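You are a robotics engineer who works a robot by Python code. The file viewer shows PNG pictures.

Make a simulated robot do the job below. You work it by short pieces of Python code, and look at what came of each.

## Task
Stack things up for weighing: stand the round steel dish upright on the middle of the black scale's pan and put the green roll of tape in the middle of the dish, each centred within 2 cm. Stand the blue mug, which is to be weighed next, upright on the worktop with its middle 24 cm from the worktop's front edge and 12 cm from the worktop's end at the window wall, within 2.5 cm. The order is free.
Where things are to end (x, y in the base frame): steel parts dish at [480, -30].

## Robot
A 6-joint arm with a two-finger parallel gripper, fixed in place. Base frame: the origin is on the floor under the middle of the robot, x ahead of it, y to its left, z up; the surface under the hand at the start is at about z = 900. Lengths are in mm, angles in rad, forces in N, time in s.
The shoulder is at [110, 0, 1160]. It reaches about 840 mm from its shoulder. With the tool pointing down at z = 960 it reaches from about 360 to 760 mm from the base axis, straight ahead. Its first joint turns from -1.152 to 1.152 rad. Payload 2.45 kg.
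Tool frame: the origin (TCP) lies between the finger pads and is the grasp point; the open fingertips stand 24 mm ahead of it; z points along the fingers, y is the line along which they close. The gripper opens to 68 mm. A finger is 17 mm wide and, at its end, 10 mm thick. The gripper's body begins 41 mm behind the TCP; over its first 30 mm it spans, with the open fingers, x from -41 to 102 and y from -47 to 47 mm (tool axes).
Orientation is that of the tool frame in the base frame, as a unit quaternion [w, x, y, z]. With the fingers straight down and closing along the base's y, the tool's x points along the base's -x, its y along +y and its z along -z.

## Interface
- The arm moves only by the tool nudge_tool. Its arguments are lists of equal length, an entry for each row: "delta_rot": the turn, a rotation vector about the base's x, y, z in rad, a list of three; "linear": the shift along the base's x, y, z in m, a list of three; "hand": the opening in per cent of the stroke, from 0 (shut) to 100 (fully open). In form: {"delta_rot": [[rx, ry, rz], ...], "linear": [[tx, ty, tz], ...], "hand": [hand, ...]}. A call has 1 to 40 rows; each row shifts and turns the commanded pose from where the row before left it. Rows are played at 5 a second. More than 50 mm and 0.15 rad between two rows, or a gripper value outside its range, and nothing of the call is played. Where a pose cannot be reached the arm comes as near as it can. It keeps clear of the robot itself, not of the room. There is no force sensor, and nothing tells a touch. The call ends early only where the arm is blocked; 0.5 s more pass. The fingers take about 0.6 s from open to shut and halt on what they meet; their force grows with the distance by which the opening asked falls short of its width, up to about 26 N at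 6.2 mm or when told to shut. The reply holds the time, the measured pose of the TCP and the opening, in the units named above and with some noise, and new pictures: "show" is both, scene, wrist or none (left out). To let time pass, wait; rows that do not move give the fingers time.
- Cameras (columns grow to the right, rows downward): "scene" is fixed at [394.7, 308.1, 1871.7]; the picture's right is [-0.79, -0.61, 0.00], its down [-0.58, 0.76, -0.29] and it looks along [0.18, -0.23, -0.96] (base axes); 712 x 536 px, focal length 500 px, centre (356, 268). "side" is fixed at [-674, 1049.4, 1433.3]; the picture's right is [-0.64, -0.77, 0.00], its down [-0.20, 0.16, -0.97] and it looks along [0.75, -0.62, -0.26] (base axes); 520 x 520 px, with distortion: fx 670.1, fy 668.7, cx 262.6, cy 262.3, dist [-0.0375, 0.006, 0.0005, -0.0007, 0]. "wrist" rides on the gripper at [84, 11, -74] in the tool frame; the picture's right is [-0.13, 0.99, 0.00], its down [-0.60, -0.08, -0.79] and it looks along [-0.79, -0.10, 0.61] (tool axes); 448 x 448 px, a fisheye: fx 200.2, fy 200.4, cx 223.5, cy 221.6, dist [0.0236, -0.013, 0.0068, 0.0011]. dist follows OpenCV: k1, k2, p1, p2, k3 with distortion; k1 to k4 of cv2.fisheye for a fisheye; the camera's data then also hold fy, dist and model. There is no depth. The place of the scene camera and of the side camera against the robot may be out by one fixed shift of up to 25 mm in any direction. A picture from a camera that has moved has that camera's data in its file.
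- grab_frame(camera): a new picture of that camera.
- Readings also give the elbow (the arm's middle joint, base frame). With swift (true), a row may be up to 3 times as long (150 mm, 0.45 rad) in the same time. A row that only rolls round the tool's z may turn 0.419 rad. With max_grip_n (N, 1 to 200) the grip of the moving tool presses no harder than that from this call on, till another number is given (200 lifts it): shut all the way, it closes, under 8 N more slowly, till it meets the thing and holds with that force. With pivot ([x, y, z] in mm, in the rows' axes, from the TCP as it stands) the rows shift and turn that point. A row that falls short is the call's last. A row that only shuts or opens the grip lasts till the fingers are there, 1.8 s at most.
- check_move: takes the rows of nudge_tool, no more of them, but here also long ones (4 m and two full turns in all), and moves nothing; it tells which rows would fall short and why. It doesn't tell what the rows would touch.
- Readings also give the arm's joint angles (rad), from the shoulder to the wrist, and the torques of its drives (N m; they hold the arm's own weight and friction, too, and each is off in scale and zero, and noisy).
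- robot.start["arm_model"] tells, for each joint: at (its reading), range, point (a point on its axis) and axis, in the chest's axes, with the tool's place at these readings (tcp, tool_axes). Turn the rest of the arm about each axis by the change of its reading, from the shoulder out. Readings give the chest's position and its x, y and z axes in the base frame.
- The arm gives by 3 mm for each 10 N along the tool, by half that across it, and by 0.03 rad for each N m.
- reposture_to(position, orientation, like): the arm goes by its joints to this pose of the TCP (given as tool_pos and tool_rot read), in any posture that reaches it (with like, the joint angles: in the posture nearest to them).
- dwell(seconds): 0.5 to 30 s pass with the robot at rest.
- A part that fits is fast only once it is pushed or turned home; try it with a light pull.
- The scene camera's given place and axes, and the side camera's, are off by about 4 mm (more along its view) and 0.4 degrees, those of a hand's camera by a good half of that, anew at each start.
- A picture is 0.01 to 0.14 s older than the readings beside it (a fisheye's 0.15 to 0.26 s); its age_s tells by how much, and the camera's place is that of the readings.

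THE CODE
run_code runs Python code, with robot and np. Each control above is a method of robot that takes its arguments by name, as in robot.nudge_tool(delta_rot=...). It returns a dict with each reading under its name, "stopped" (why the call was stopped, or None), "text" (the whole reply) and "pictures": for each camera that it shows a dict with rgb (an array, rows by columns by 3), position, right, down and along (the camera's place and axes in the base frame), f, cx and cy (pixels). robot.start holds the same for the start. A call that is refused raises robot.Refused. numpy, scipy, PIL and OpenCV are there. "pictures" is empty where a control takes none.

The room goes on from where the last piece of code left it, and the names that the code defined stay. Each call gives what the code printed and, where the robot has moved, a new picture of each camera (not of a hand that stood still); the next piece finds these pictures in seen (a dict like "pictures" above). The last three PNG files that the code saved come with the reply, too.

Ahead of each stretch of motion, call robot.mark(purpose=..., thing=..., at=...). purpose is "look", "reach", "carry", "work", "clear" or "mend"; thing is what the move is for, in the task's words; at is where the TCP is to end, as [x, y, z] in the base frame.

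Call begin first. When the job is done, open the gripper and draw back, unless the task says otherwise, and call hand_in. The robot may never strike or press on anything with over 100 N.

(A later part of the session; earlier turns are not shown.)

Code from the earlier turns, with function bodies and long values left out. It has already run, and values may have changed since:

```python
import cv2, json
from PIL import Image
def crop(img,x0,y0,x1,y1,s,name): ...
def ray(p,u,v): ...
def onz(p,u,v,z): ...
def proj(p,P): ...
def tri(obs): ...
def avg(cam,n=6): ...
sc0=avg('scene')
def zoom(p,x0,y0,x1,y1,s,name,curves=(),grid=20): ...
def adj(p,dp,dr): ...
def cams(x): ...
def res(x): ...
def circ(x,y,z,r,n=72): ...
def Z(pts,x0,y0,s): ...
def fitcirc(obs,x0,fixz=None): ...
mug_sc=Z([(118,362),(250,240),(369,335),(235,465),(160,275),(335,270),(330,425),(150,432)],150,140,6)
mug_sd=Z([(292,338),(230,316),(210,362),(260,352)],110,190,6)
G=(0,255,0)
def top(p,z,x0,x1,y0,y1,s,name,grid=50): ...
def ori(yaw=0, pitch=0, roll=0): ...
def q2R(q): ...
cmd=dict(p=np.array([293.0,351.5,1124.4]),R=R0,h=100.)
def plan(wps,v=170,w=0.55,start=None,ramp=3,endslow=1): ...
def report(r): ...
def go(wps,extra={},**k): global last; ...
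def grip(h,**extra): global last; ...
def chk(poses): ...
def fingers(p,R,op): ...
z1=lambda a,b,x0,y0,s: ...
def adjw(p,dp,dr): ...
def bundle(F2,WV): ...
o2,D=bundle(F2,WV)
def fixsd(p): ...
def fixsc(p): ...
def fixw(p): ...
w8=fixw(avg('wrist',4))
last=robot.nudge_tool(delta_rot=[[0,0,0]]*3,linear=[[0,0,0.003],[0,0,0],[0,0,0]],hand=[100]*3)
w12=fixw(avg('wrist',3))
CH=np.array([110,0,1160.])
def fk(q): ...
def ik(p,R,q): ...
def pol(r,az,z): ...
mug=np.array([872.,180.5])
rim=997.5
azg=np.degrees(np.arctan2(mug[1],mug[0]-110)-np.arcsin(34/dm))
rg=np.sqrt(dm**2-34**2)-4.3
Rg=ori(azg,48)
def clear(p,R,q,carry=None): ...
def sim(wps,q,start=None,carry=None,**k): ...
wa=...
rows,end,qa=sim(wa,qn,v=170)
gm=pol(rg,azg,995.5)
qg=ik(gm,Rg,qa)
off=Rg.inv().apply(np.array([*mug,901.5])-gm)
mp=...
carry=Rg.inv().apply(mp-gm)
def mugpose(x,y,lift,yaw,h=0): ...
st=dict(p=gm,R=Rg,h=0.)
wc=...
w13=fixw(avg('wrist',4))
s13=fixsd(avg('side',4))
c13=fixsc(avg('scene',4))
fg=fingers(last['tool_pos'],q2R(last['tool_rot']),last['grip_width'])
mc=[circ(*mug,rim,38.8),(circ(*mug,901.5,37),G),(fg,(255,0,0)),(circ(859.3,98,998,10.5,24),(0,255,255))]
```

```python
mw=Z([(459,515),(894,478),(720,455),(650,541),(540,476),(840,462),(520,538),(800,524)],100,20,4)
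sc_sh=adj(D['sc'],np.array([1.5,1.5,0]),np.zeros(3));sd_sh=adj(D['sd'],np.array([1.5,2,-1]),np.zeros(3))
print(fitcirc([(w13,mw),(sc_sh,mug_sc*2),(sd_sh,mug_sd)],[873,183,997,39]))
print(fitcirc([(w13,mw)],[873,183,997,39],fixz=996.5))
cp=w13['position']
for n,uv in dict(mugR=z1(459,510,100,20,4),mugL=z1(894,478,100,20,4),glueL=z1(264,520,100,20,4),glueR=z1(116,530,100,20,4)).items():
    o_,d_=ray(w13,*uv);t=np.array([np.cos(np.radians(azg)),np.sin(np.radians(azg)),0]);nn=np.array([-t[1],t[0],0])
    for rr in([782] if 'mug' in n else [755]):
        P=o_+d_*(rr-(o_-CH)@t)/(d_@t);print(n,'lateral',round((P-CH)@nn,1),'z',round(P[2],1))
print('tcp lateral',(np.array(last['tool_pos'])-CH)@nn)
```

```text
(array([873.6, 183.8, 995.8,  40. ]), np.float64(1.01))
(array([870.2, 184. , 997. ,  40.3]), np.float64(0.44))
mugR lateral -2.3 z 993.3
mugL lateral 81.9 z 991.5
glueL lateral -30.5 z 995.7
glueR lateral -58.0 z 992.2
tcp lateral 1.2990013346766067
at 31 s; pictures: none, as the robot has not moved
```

```python
mug=np.array([872.,183.7]);rim=996.3
gm=pol(779,azg,994.0)+0.6*nn
robot.mark(purpose='reach',thing='blue mug',at=gm.tolist())
go([(pol(766,azg,1014)+0.6*nn,Rg,42),(gm,Rg,42)],v=70,ramp=1.5,endslow=1.4)
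e=np.array(last['tool_pos'])-gm
if last['stopped'] is None and np.linalg.norm(e)<3: grip(0)
w14=fixw(avg('wrist',4));s14=fixsd(avg('side',3));c14=fixsc(avg('scene',3))
mc=[circ(*mug,rim,40.2),(circ(*mug,901.5,37),G),(circ(859.3,99,997,12,24),(0,255,255))]
zoom(w14,80,0,420,300,4,'a.png',mc)
zoom(s14,115,190,225,300,9,'b.png',grid=10)
zoom(c14,150,130,290,270,7,'c.png')
```

```text
6 rows
t 32.1 stopped None pos [874.2, 147.1, 994.0] err [-0.8  0.   0. ] rot err [-0.003  0.004  0.003] grip 28.8 
q [-0.192, 1.346, 0.0, 0.572, -0.005, 0.391, 0.003] tau [-0.31, -15.03, 0.08, -5.43, -0.03, -0.68, 0.01]
t 32.9 stopped None pos [874.3, 147.0, 993.8] err [-0.7 -0.1 -0.2] rot err [0.007 0.003 0.002] grip 9.0 
q [-0.19, 1.344, 0.0, 0.578, 0.012, 0.382, -0.007] tau [1.1, -14.53, 0.18, -6.11, -0.13, -0.6, -0.18]
at 33 s; pictures: scene, wrist, side, a.png, b.png, c.png
```

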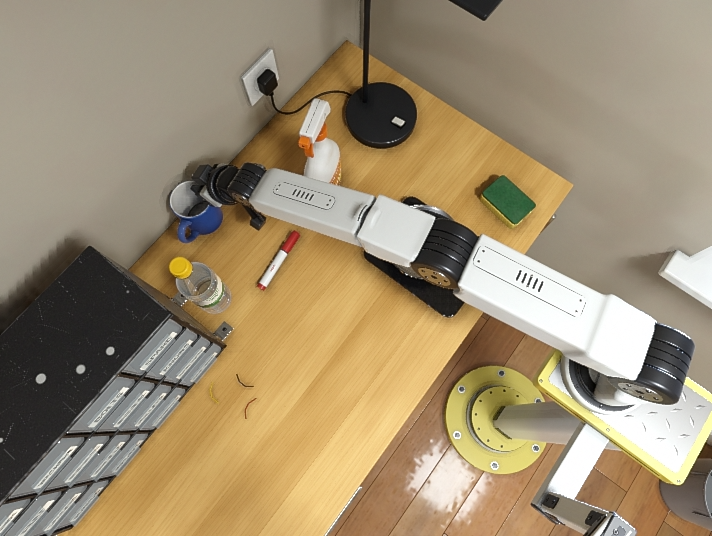

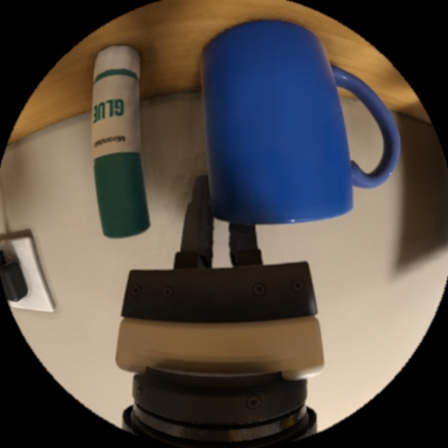

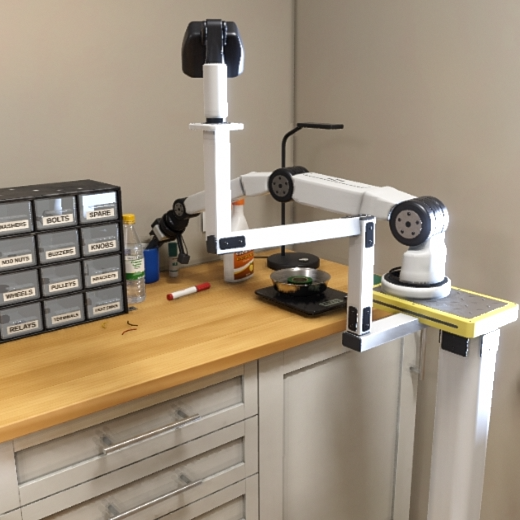

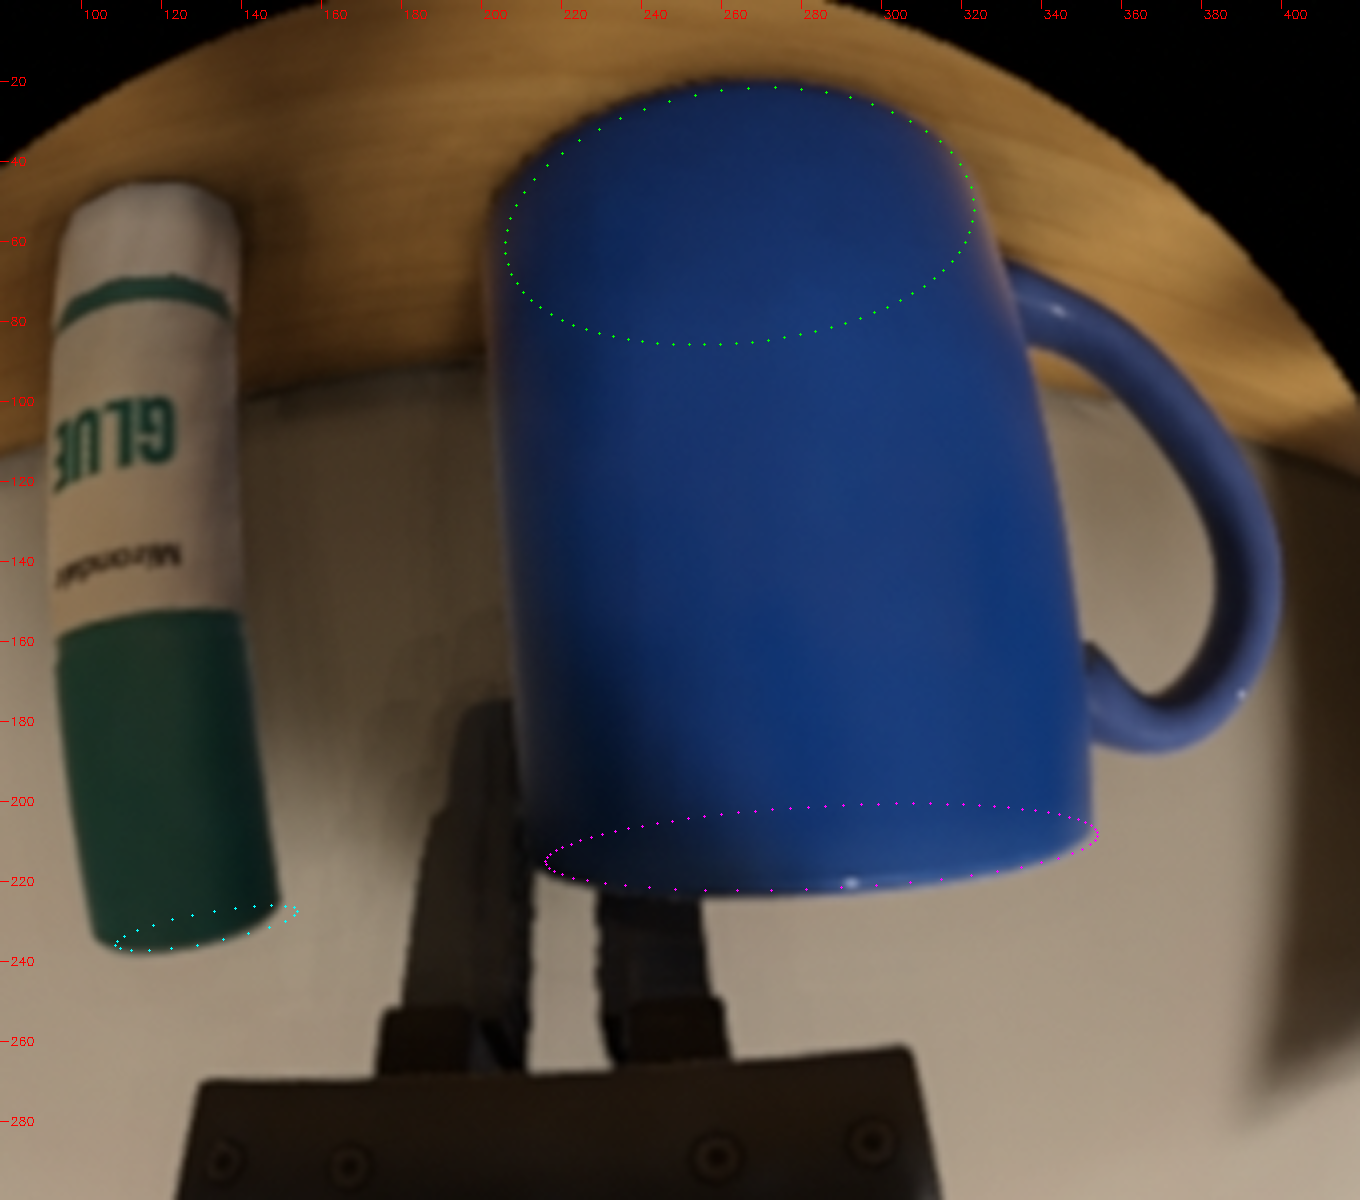

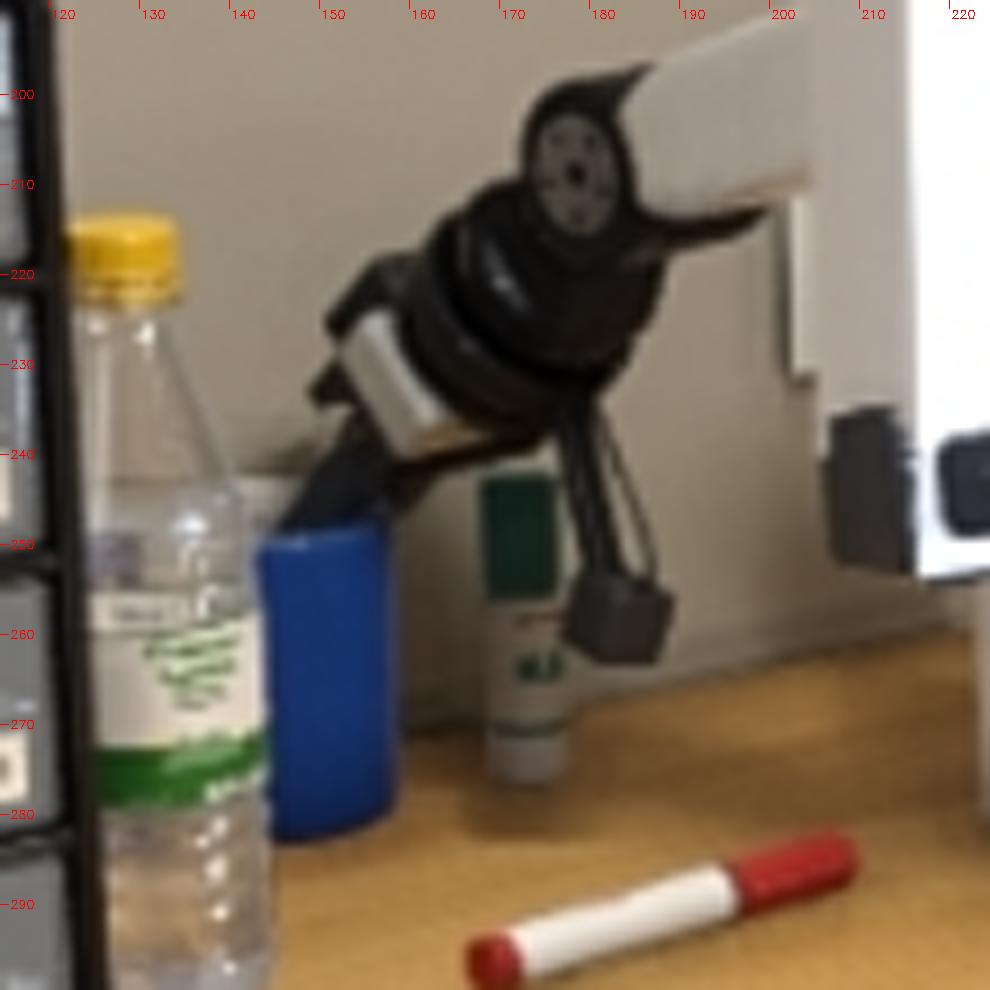

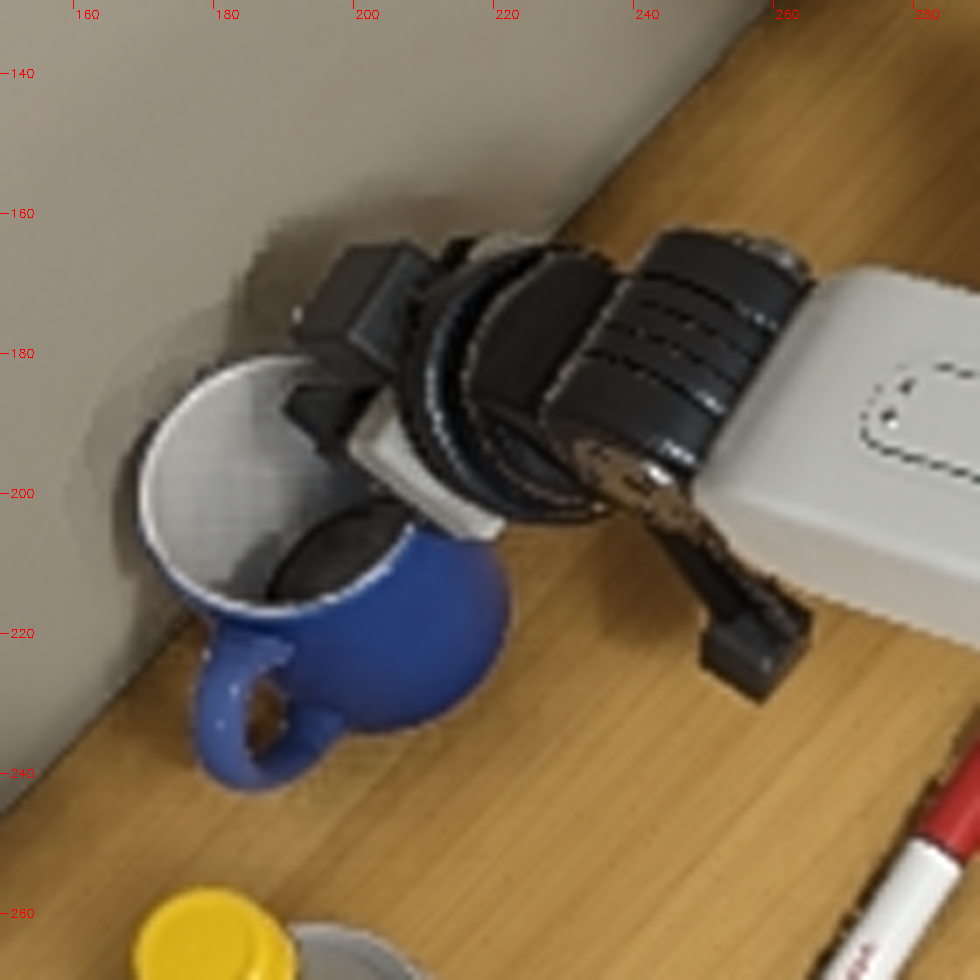

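```python
mug=np.array([871.5,183.0])
off=Rg.inv().apply(np.array([*mug,901.5])-gm)
pm=mugpose(546,-231,0,0)[0]
robot.mark(purpose='carry',thing='blue mug',at=pm.tolist())
go([mugpose(870.5,182.8,8,azg),mugpose(862,181.5,20,azg)],v=55,ramp=1.5)
w15=fixw(avg('wrist',3))
a=cv2.resize(w14['rgb'][0:300,80:420],None,fx=2,fy=2);b=cv2.resize(w15['rgb'][0:300,80:420],None,fx=2,fy=2)
Image.fromarray(np.hstack([a,b])).save('a.png')
i1=top(D['sc'],901.5,260,640,-400,-100,2,'t.png');i2=top(w12,901.5,260,640,-400,-100,2,'t.png');Image.fromarray(np.hstack([i1,i2])).save('b.png')
i1=top(D['sc'],901.5,270,350,-100,400,2.4,'t.png',grid=20);i2=top(w8,901.5,270,350,-100,400,2.4,'t.png',grid=20);i3=top(D['wr'],901.5,270,350,-100,400,2.4,'t.png',grid=20);Image.fromarray(np.vstack([i1,i2,i3])).save('c.png')
```

```text
4 rows
t 34.1 stopped None pos [866.4, 146.0, 1013.6] err [ 0.9  0.4 -0.4] rot err [-0.004 -0.001  0.002] grip 9.0 
q [-0.192, 1.241, 0.0, 0.716, -0.007, 0.347, 0.005] tau [-0.3, -17.36, 0.06, -7.09, 0.08, -1.02, 0.06]
at 34 s; pictures: scene, wrist, side, b.png, t.png, c.png
```

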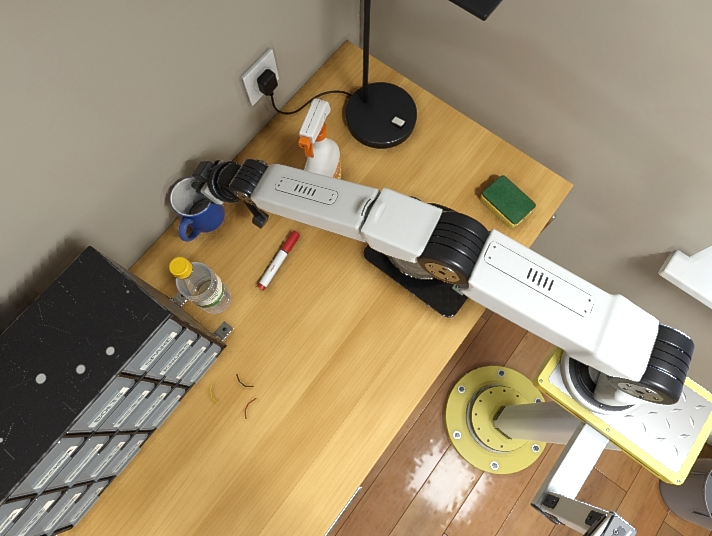

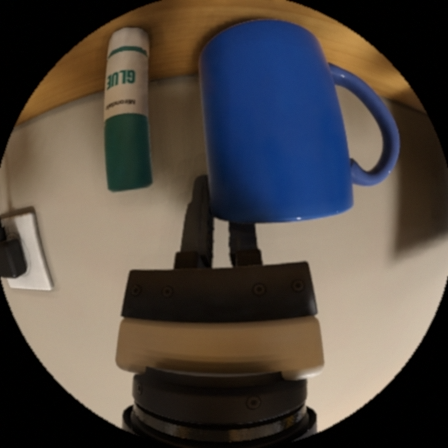

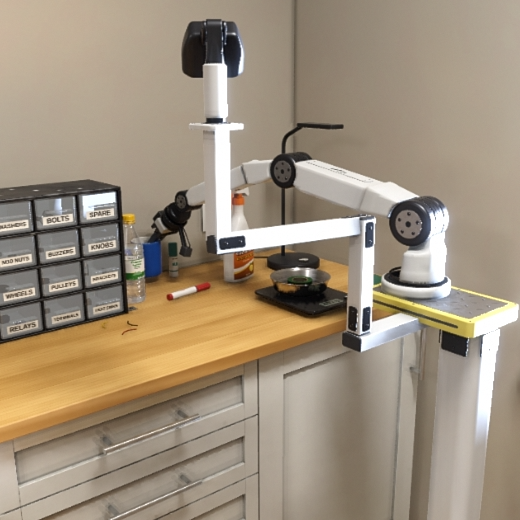

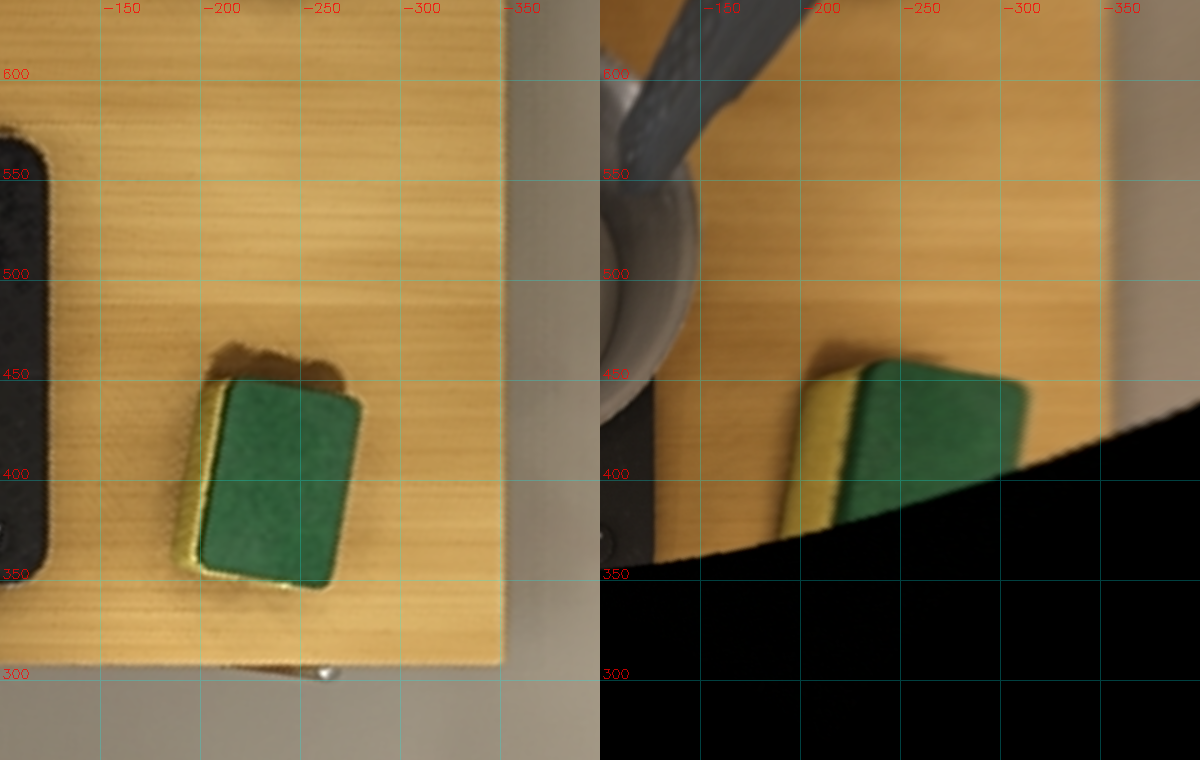

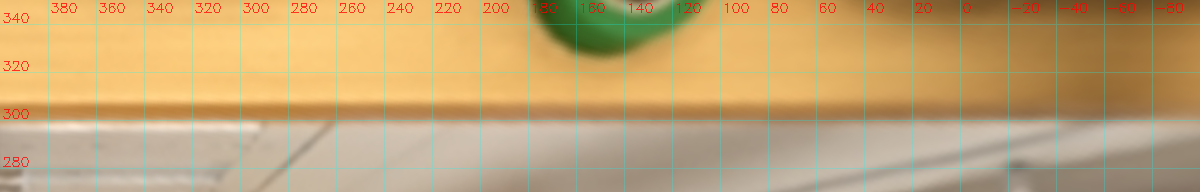

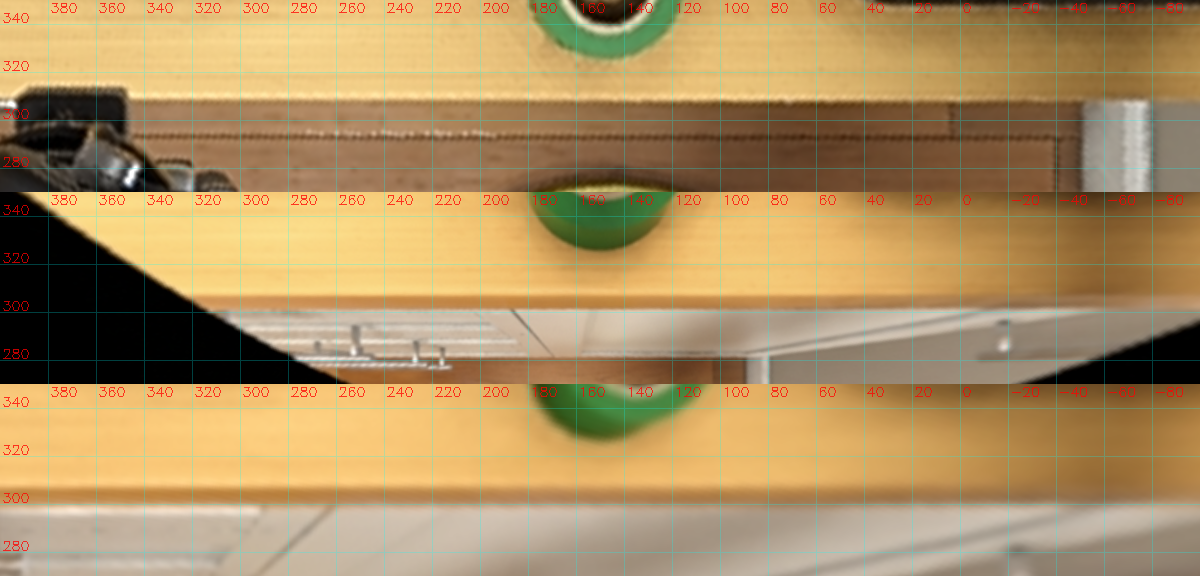

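```python
TG=(547.5,-232)
pm=mugpose(*TG,0,0)[0]
wc=[mugpose(800,176,42,azg+5),mugpose(725,165,62,azg+13),mugpose(645,132,86,azg+14),mugpose(583,20,100,17),mugpose(558,-150,92,6),mugpose(548.5,-224,50,0),mugpose(*TG,15,0)]
rows_c,_,_=sim(wc,np.array(last['joint angles']),carry=carry,v=135,endslow=1.3)
t_=robot.check_move(**rows_c)['text'];print(t_)
if t_.startswith('every row'):
    robot.mark(purpose='carry',thing='blue mug',at=pm.tolist())
    go(wc,v=135,endslow=1.3)
    w16=fixw(avg('wrist',3));s16=fixsd(avg('side',3));c16=fixsc(avg('scene',3))
    B=np.array(last['tool_pos'])+q2R(last['tool_rot']).apply(off);print('mug base',B)
    mc=[circ(B[0],B[1],B[2]+94.8,40.2),(circ(*B,37),G),(circ(*TG,901.5,37),(255,0,0))]
    zoom(w16,80,0,420,300,3,'a.png',mc)
    zoom(s16,280,190,400,310,8,'b.png',mc,grid=10)
    zoom(c16,390,90,590,260,6,'c.png',mc)
```

```text
[ 861.  145. 1016.] [-11.  70.  44.   1.  19.  -1.]
[ 849.  144. 1021.] [-11.  66.  50.   3.  16.  -4.]
[ 828.  143. 1029.] [-11.  60.  60.  11.  12. -13.]
[ 803.  140. 1037.] [-10.  54.  69.  27.  10. -31.]
[ 777.  137. 1045.] [-10.  49.  77.  52.   9. -58.]
[ 751.  134. 1052.] [ -9.  45.  85.  71.  11. -80.]
[ 726.  128. 1059.] [ -9.  40.  92.  83.  12. -93.]
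[ 702.  121. 1067.] [  -8.   36.   98.   91.   12. -103.]
[ 678.  111. 1074.] [  -7.   31.  104.   97.   13. -110.]
[ 656.   97. 1080.] [  -6.   27.  109.  101.   14. -115.]
[ 637.   78. 1085.] [  -3.   24.  114.  104.   16. -118.]
[ 622.   56. 1088.] [  -1.   21.  117.  105.   17. -120.]
[ 609.   33. 1091.] [   2.   19.  120.  105.   17. -122.]
[ 599.    8. 1093.] [   5.   17.  122.  105.   18. -123.]
[ 590.  -17. 1094.] [   9.   16.  124.  104.   19. -123.]
[ 583.  -43. 1094.] [  13.   16.  125.  102.   21. -123.]
[ 577.  -69. 1093.] [  16.   16.  125.  100.   22. -122.]
[ 573.  -96. 1092.] [  20.   16.  124.   98.   24. -122.]
[ 569. -122. 1091.] [  24.   17.  124.   96.   25. -121.]
[ 565. -149. 1089.] [  27.   18.  122.   94.   26. -121.]
[ 560. -175. 1087.] [  31.   19.  121.   93.   27. -120.]
[ 556. -201. 1083.] [  34.   21.  120.   92.   28. -121.]
[ 551. -226. 1073.] [  37.   23.  118.   93.   28. -123.]
[ 547. -248. 1058.] [  39.   26.  117.   96.   29. -126.]
[ 545. -262. 1039.] [  41.   29.  116.   99.   29. -130.]
[ 544. -266. 1023.] [  41.   32.  115.  102.   30. -134.]
[ 544. -268. 1012.] [  42.   34.  115.  104.   30. -137.]
[ 544. -268. 1009.] [  42.   34.  115.  105.   31. -138.]
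{'spray': 25, 'bottle': 35, 'glue': 15, 'dish': 35, 'sponge': 34, 'lampbase': 59}
every row is in reach
28 rows
t 40.3 stopped None pos [543.2, -268.2, 1010.4] err [-1.  -0.3  1.4] rot err [-0.003  0.004  0.001] grip 9.0 
q [0.724, 0.593, 0.0, 2.002, 1.822, 0.531, -2.4] tau [-0.1, -10.56, 0.17, -4.71, 0.48, 0.88, 0.05]
mug base [ 546.1626 -232.4919  917.7942]
at 40 s; pictures: scene, wrist, side, a.png, b.png, c.png
```

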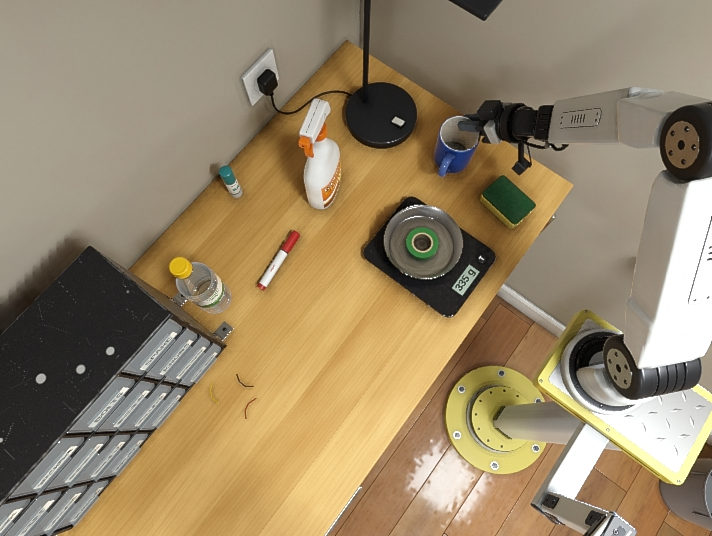

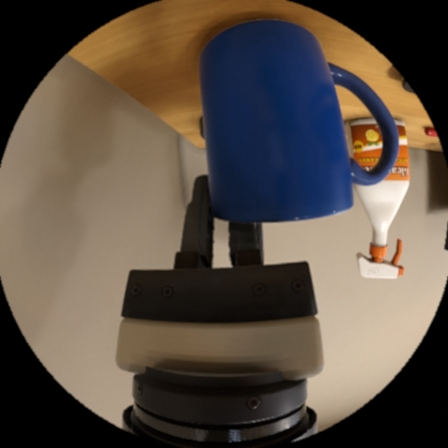

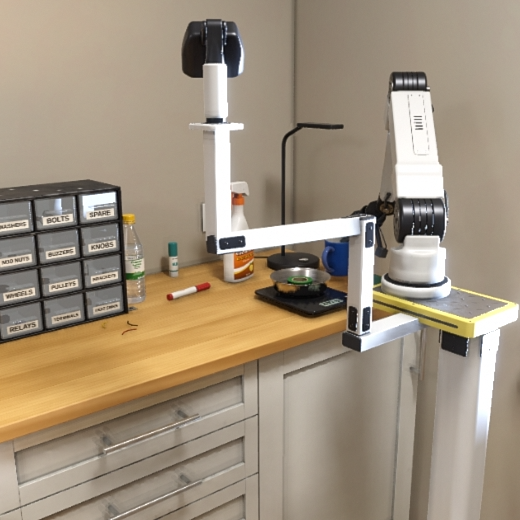

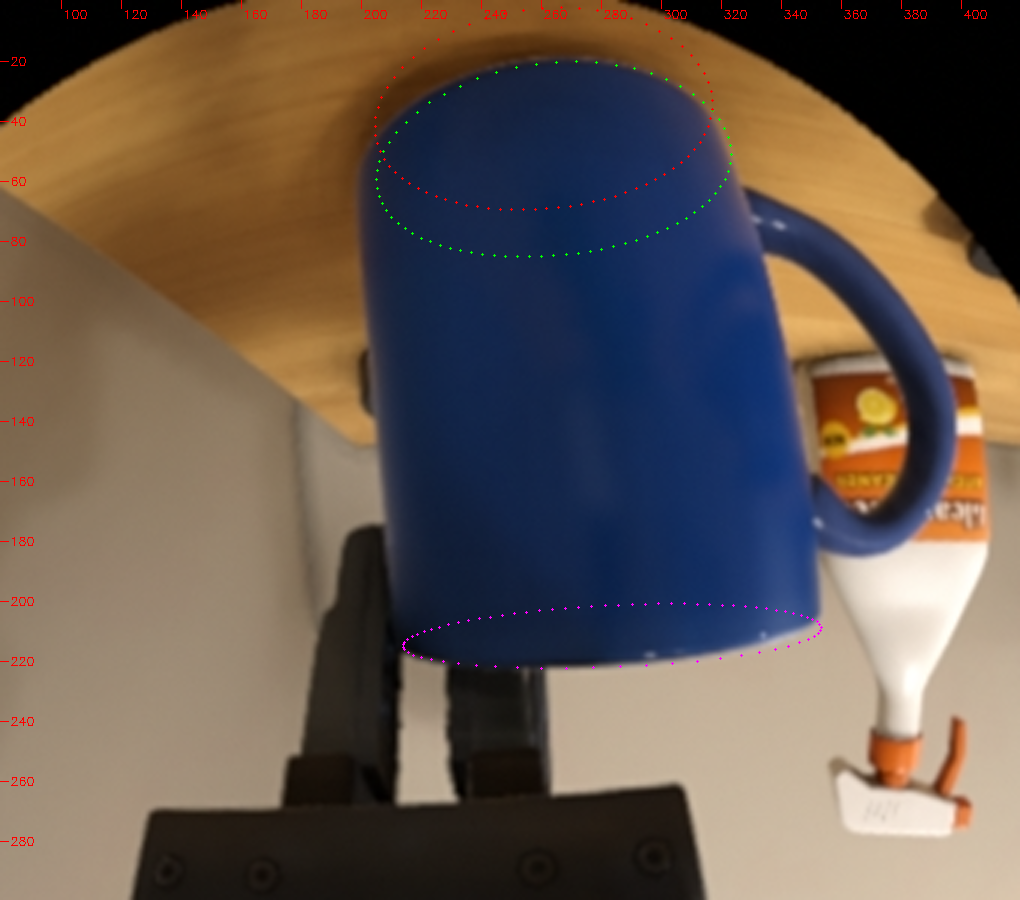

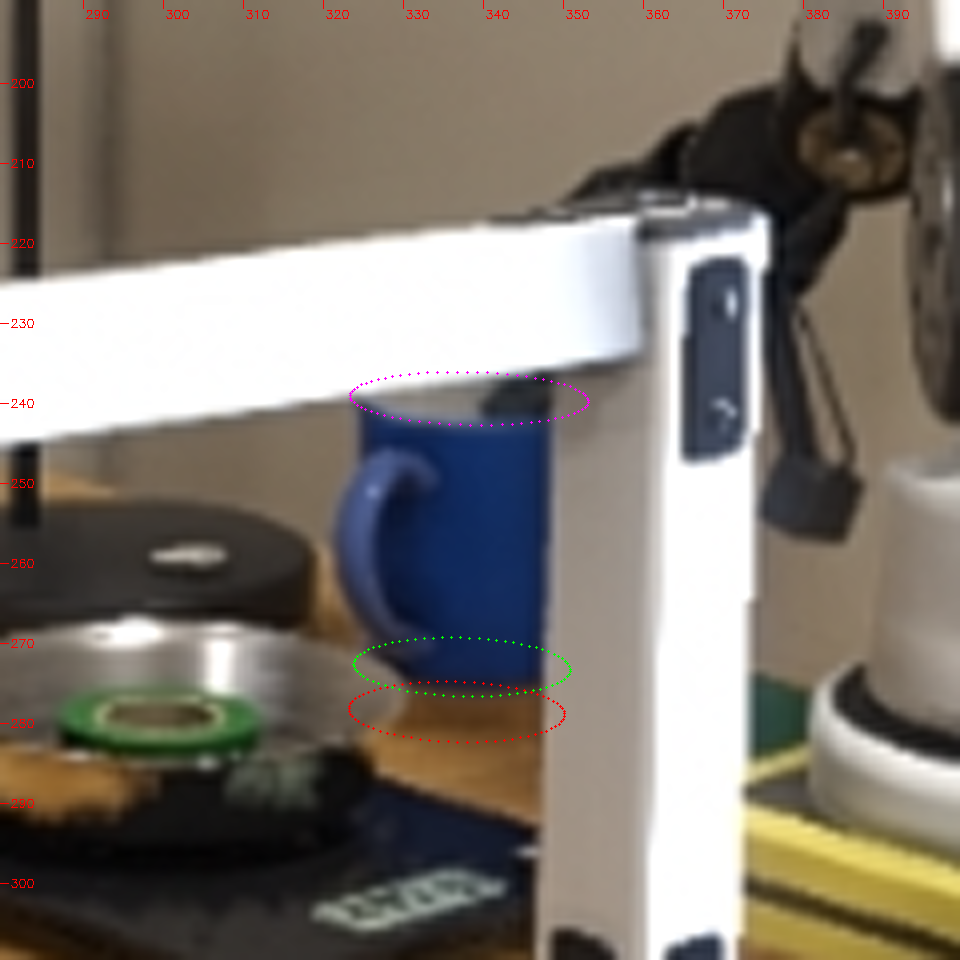

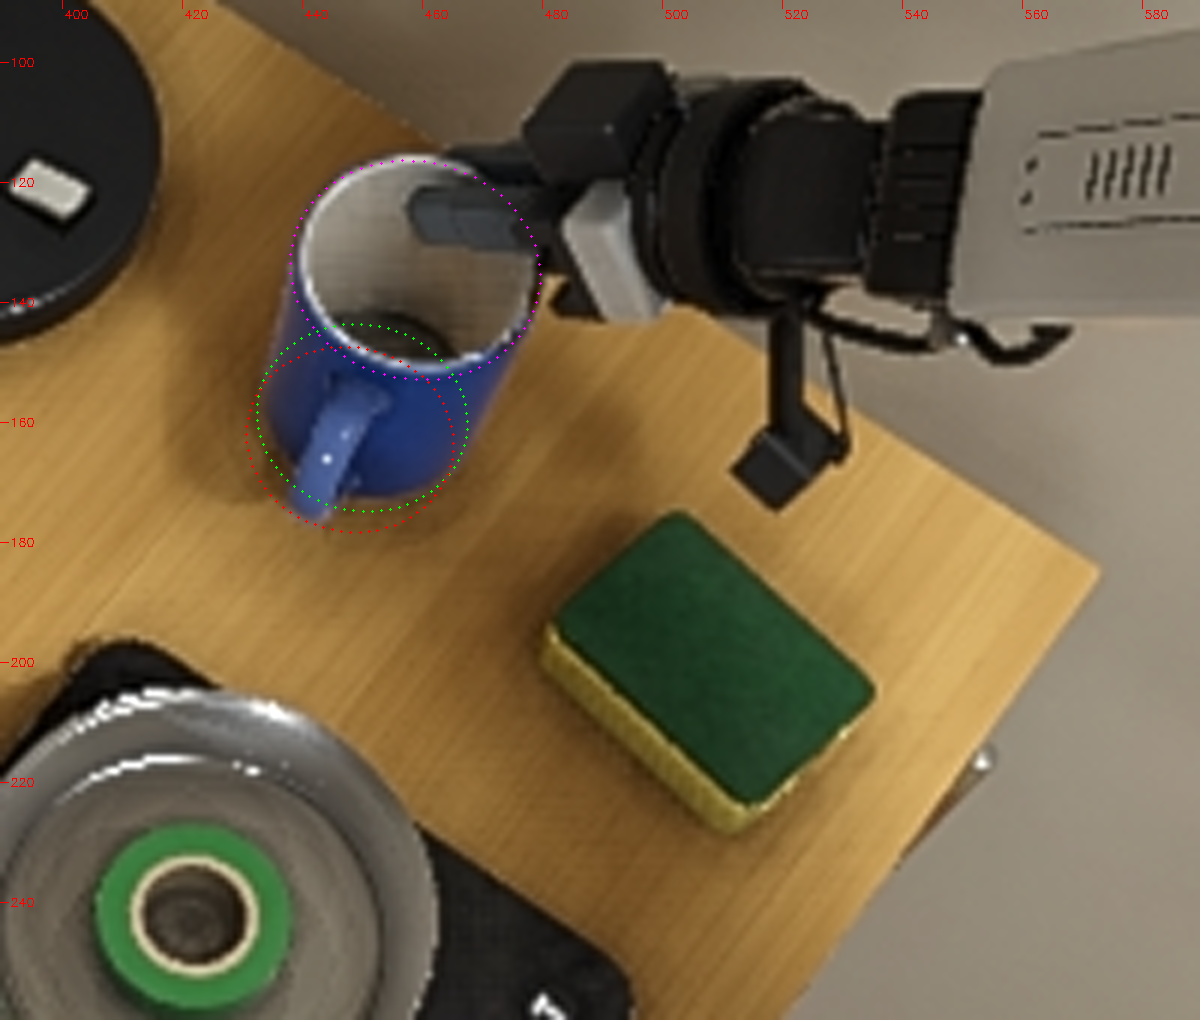

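```python
Rp=ori(0,48)
pm=mugpose(548.5,-230,-1.3,0)[0]
robot.mark(purpose='carry',thing='blue mug',at=pm.tolist())
go([(pm,Rp,0)],v=35,ramp=1,endslow=2)
w17=fixw(avg('wrist',3))
a=cv2.resize(w16['rgb'][0:300,80:420],None,fx=2,fy=2);b=cv2.resize(w17['rgb'][0:300,80:420],None,fx=2,fy=2)
Image.fromarray(np.hstack([a,b])).save('a.png')
```

```text
4 rows
t 41.2 stopped None pos [545.4, -266.6, 995.0] err [ 0.2 -0.7  2.3] rot err [0.004 0.002 0.002] grip 9.0 
q [0.723, 0.634, 0.0, 1.993, 1.868, 0.543, -2.449] tau [-0.83, -7.61, 0.17, -2.71, 0.14, 0.48, -0.06]
at 41 s; pictures: scene, wrist, side, a.png
```

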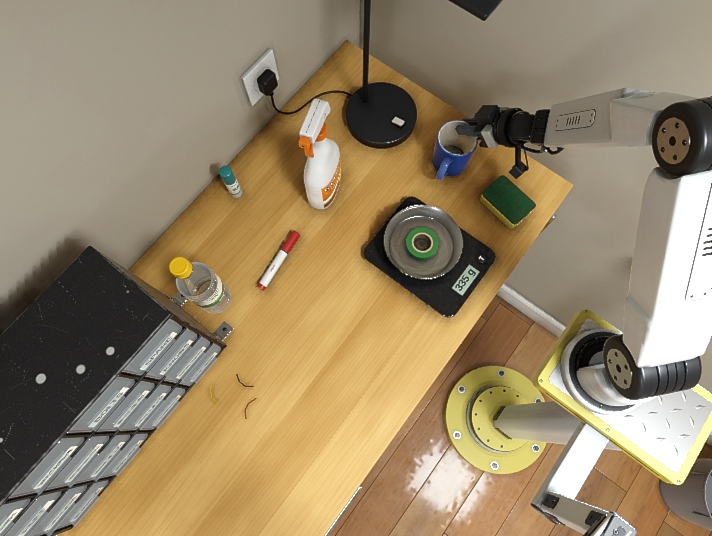

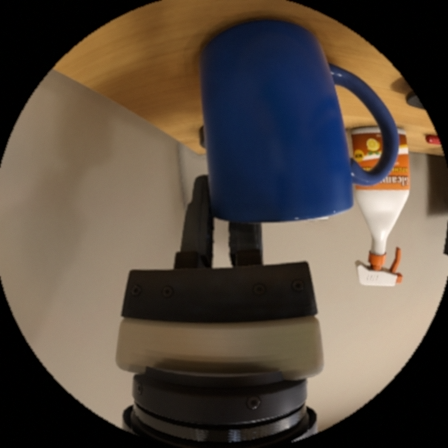

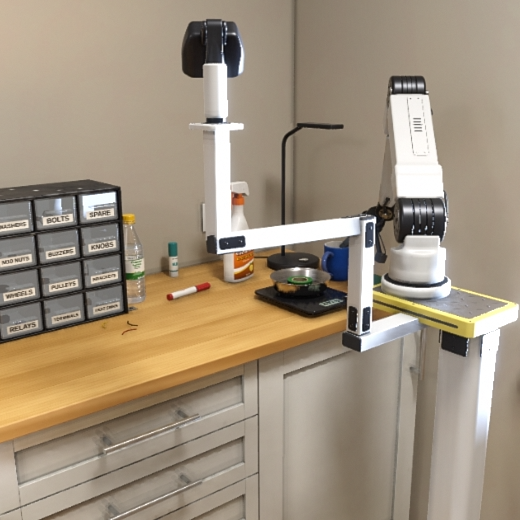

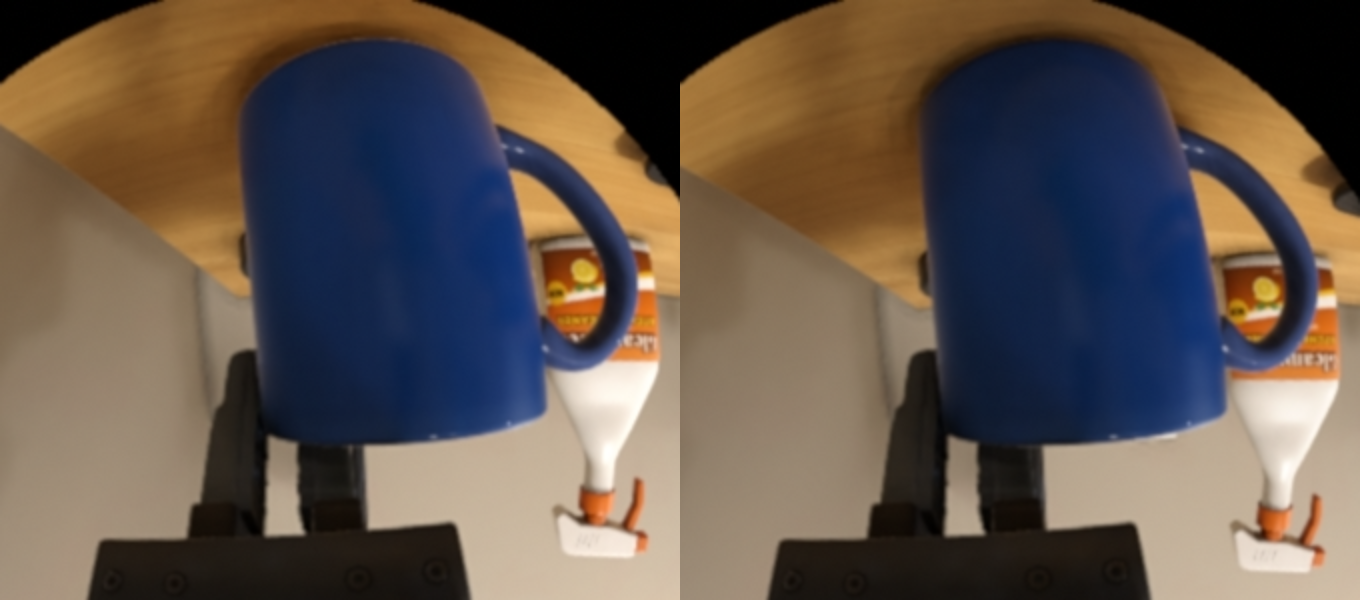

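```python
pe=np.array([495,-255,1090.])
wr_=[(pm+[-13,0,22],Rp,42),(pm+[-28,0,50],Rp,42),(pe,Rp,100)]
st2=dict(cmd);st2['h']=42.
rows_r,_,_=plan(wr_,start=st2,v=120);print(robot.check_move(**rows_r)['text'])
robot.mark(purpose='clear',thing='blue mug',at=pe.tolist())
grip(42)
go(wr_,v=120)
w18=fixw(avg('wrist',3));s18=fixsd(avg('side',4));c18=fixsc(avg('scene',6))
mc=[circ(*TG,996.3,40.2),(circ(*TG,901.5,37),G),circ(480,-30,960.5,75.3,144),(circ(480,-30,951.7,30.9),(255,0,0))]
zoom(c18,340,90,590,330,5,'a.png',mc)
zoom(s18,240,210,390,330,8,'b.png',mc)
Image.fromarray(np.hstack([sc0['rgb'],c18['rgb']])).save('c.png')
```

```text
every row is in reach
t 41.8 stopped None pos [544.7, -265.1, 992.3] err [-0.5  0.8 -0.4] rot err [-0.002 -0.003  0.004] grip 28.7 
q [0.721, 0.637, 0.0, 1.998, 1.897, 0.546, -2.48] tau [-0.41, -9.33, 0.26, -3.24, 0.29, 0.52, -0.05]
8 rows
t 43.7 stopped None pos [494.7, -253.7, 1089.4] err [-0.3  1.3 -0.6] rot err [-0.002  0.002 -0.001] grip 67.8 
q [0.787, 0.291, 0.0, 2.161, 1.531, 0.553, -2.115] tau [0.1, -7.81, 0.24, -3.87, 0.18, 0.39, 0.07]
at 44 s; pictures: scene, wrist, side, a.png, b.png, c.png
```

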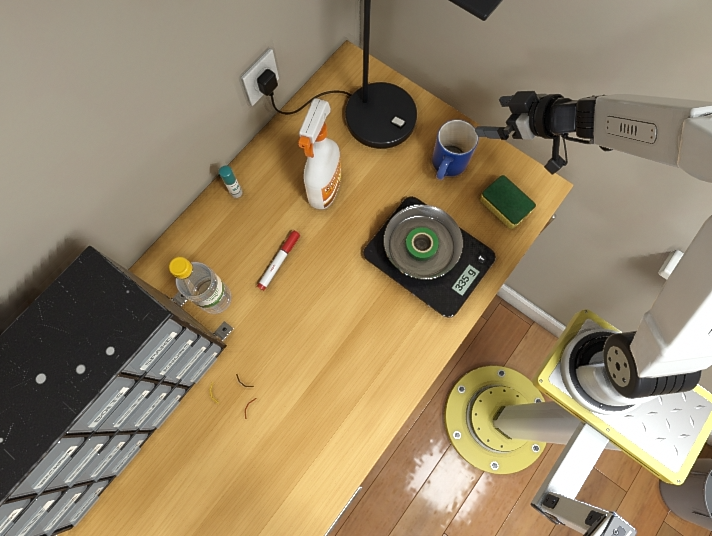

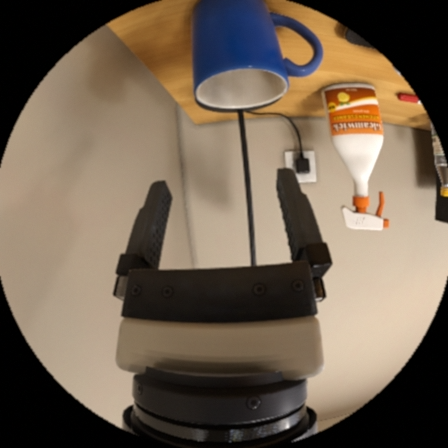

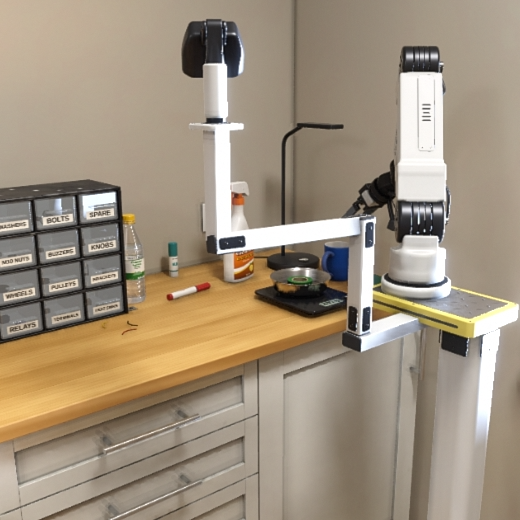

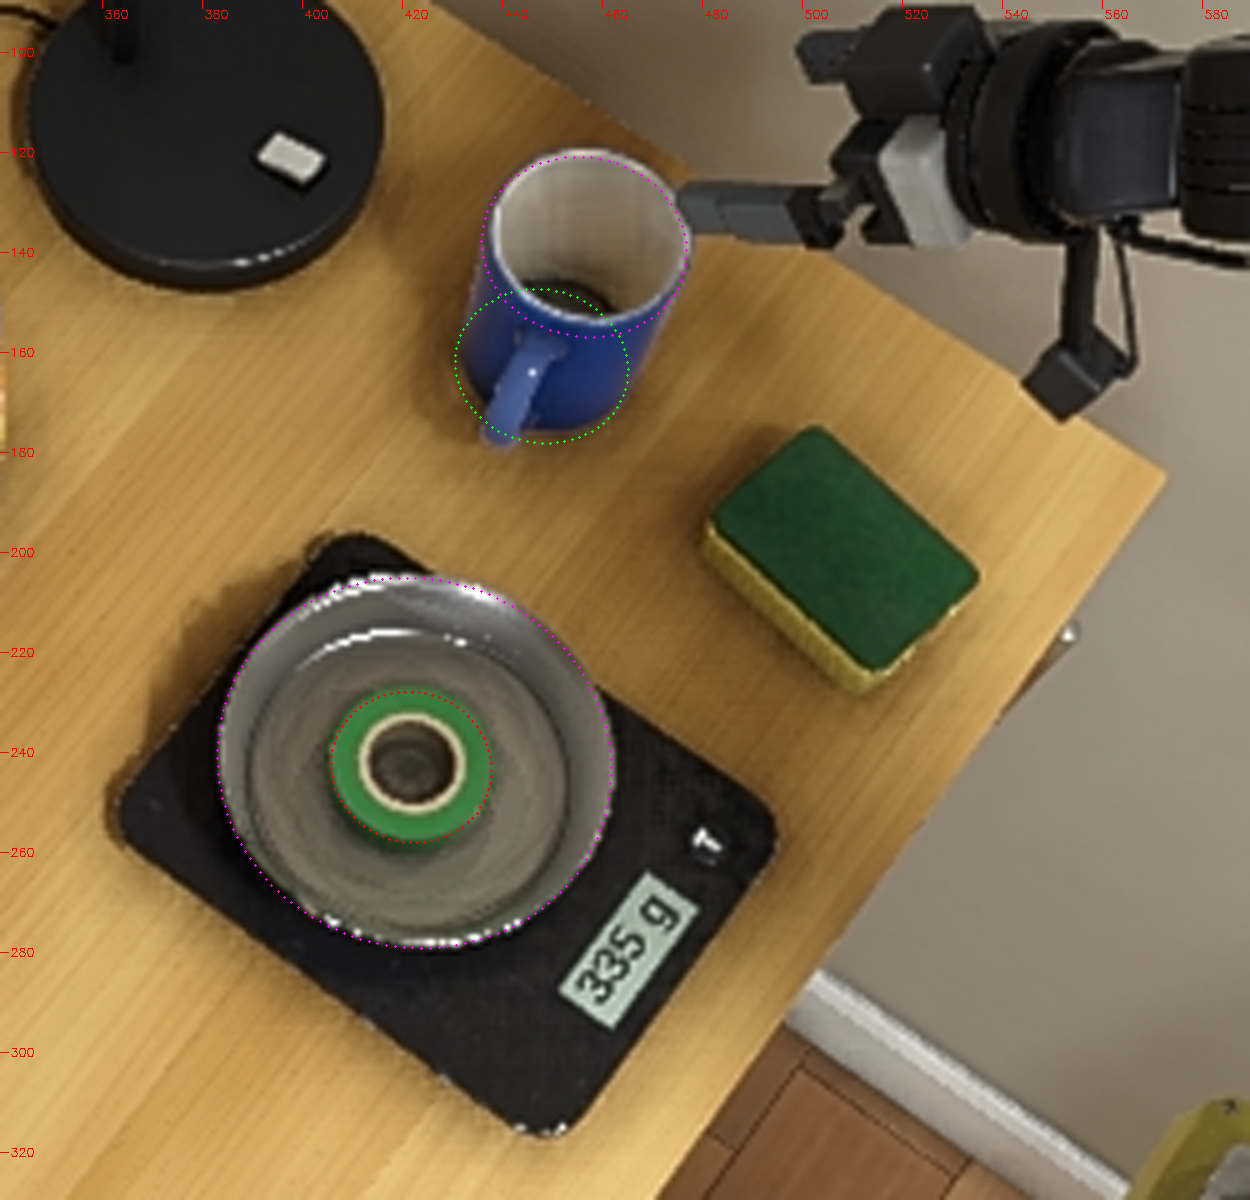

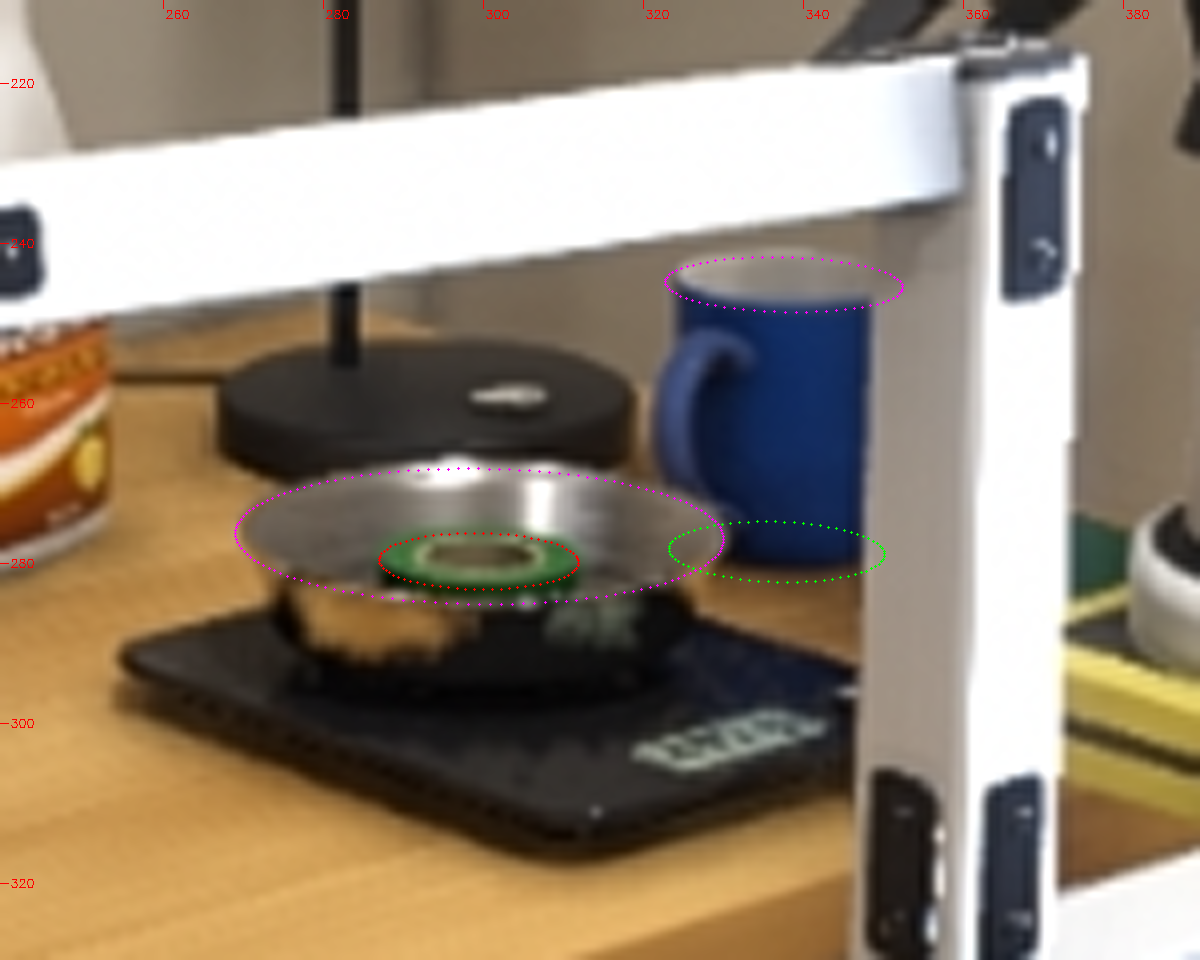

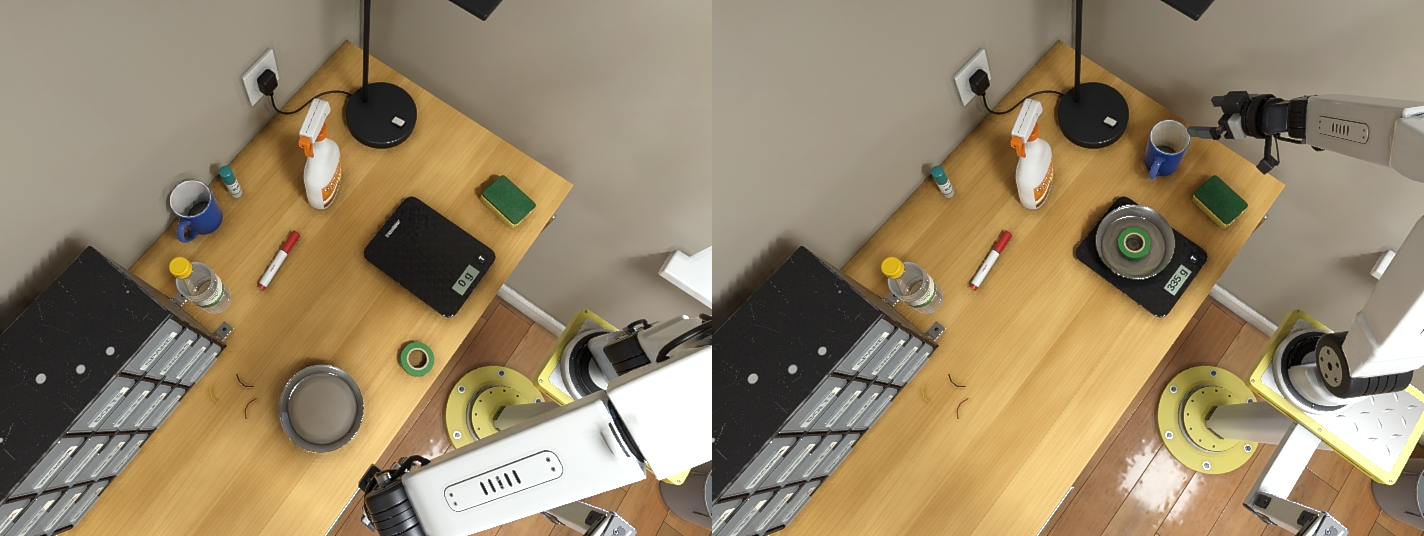

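```python
mr=Z([(488,232),(585,149),(692,240),(600,324),(515,175),(665,175),(668,298),(515,296)],340,90,5)
x,e=fitcirc([(c18,mr)],[547,-232,997,39],fixz=997.5);print('mug',x,e,'from front',x[0]-307.5,'from end',x[1]+352)
dr=Z([(218,755),(410,574),(616,770),(430,948)],340,90,5)
print('dish',fitcirc([(c18,dr)],[480,-30,961,75],fixz=961.5))
tr=Z([(329,765),(412,686),(494,768),(412,842)],340,90,5)
print('tape',fitcirc([(c18,tr)],[480,-30,952,31],fixz=952))
```

```text
mug [ 547.7 -236.6 -164.6   40. ] 0.37 from front 240.20000000000005 from end 115.4
dish (array([ 479.4,  -30.9, 2038.2,   76.1]), np.float64(0.01))
tape (array([480.6, -31. , 952. ,  31.9]), np.float64(0.05))
at 44 s; pictures: none, as the robot has not moved
```

Request:
hand_in()

```text
Handed in.
```

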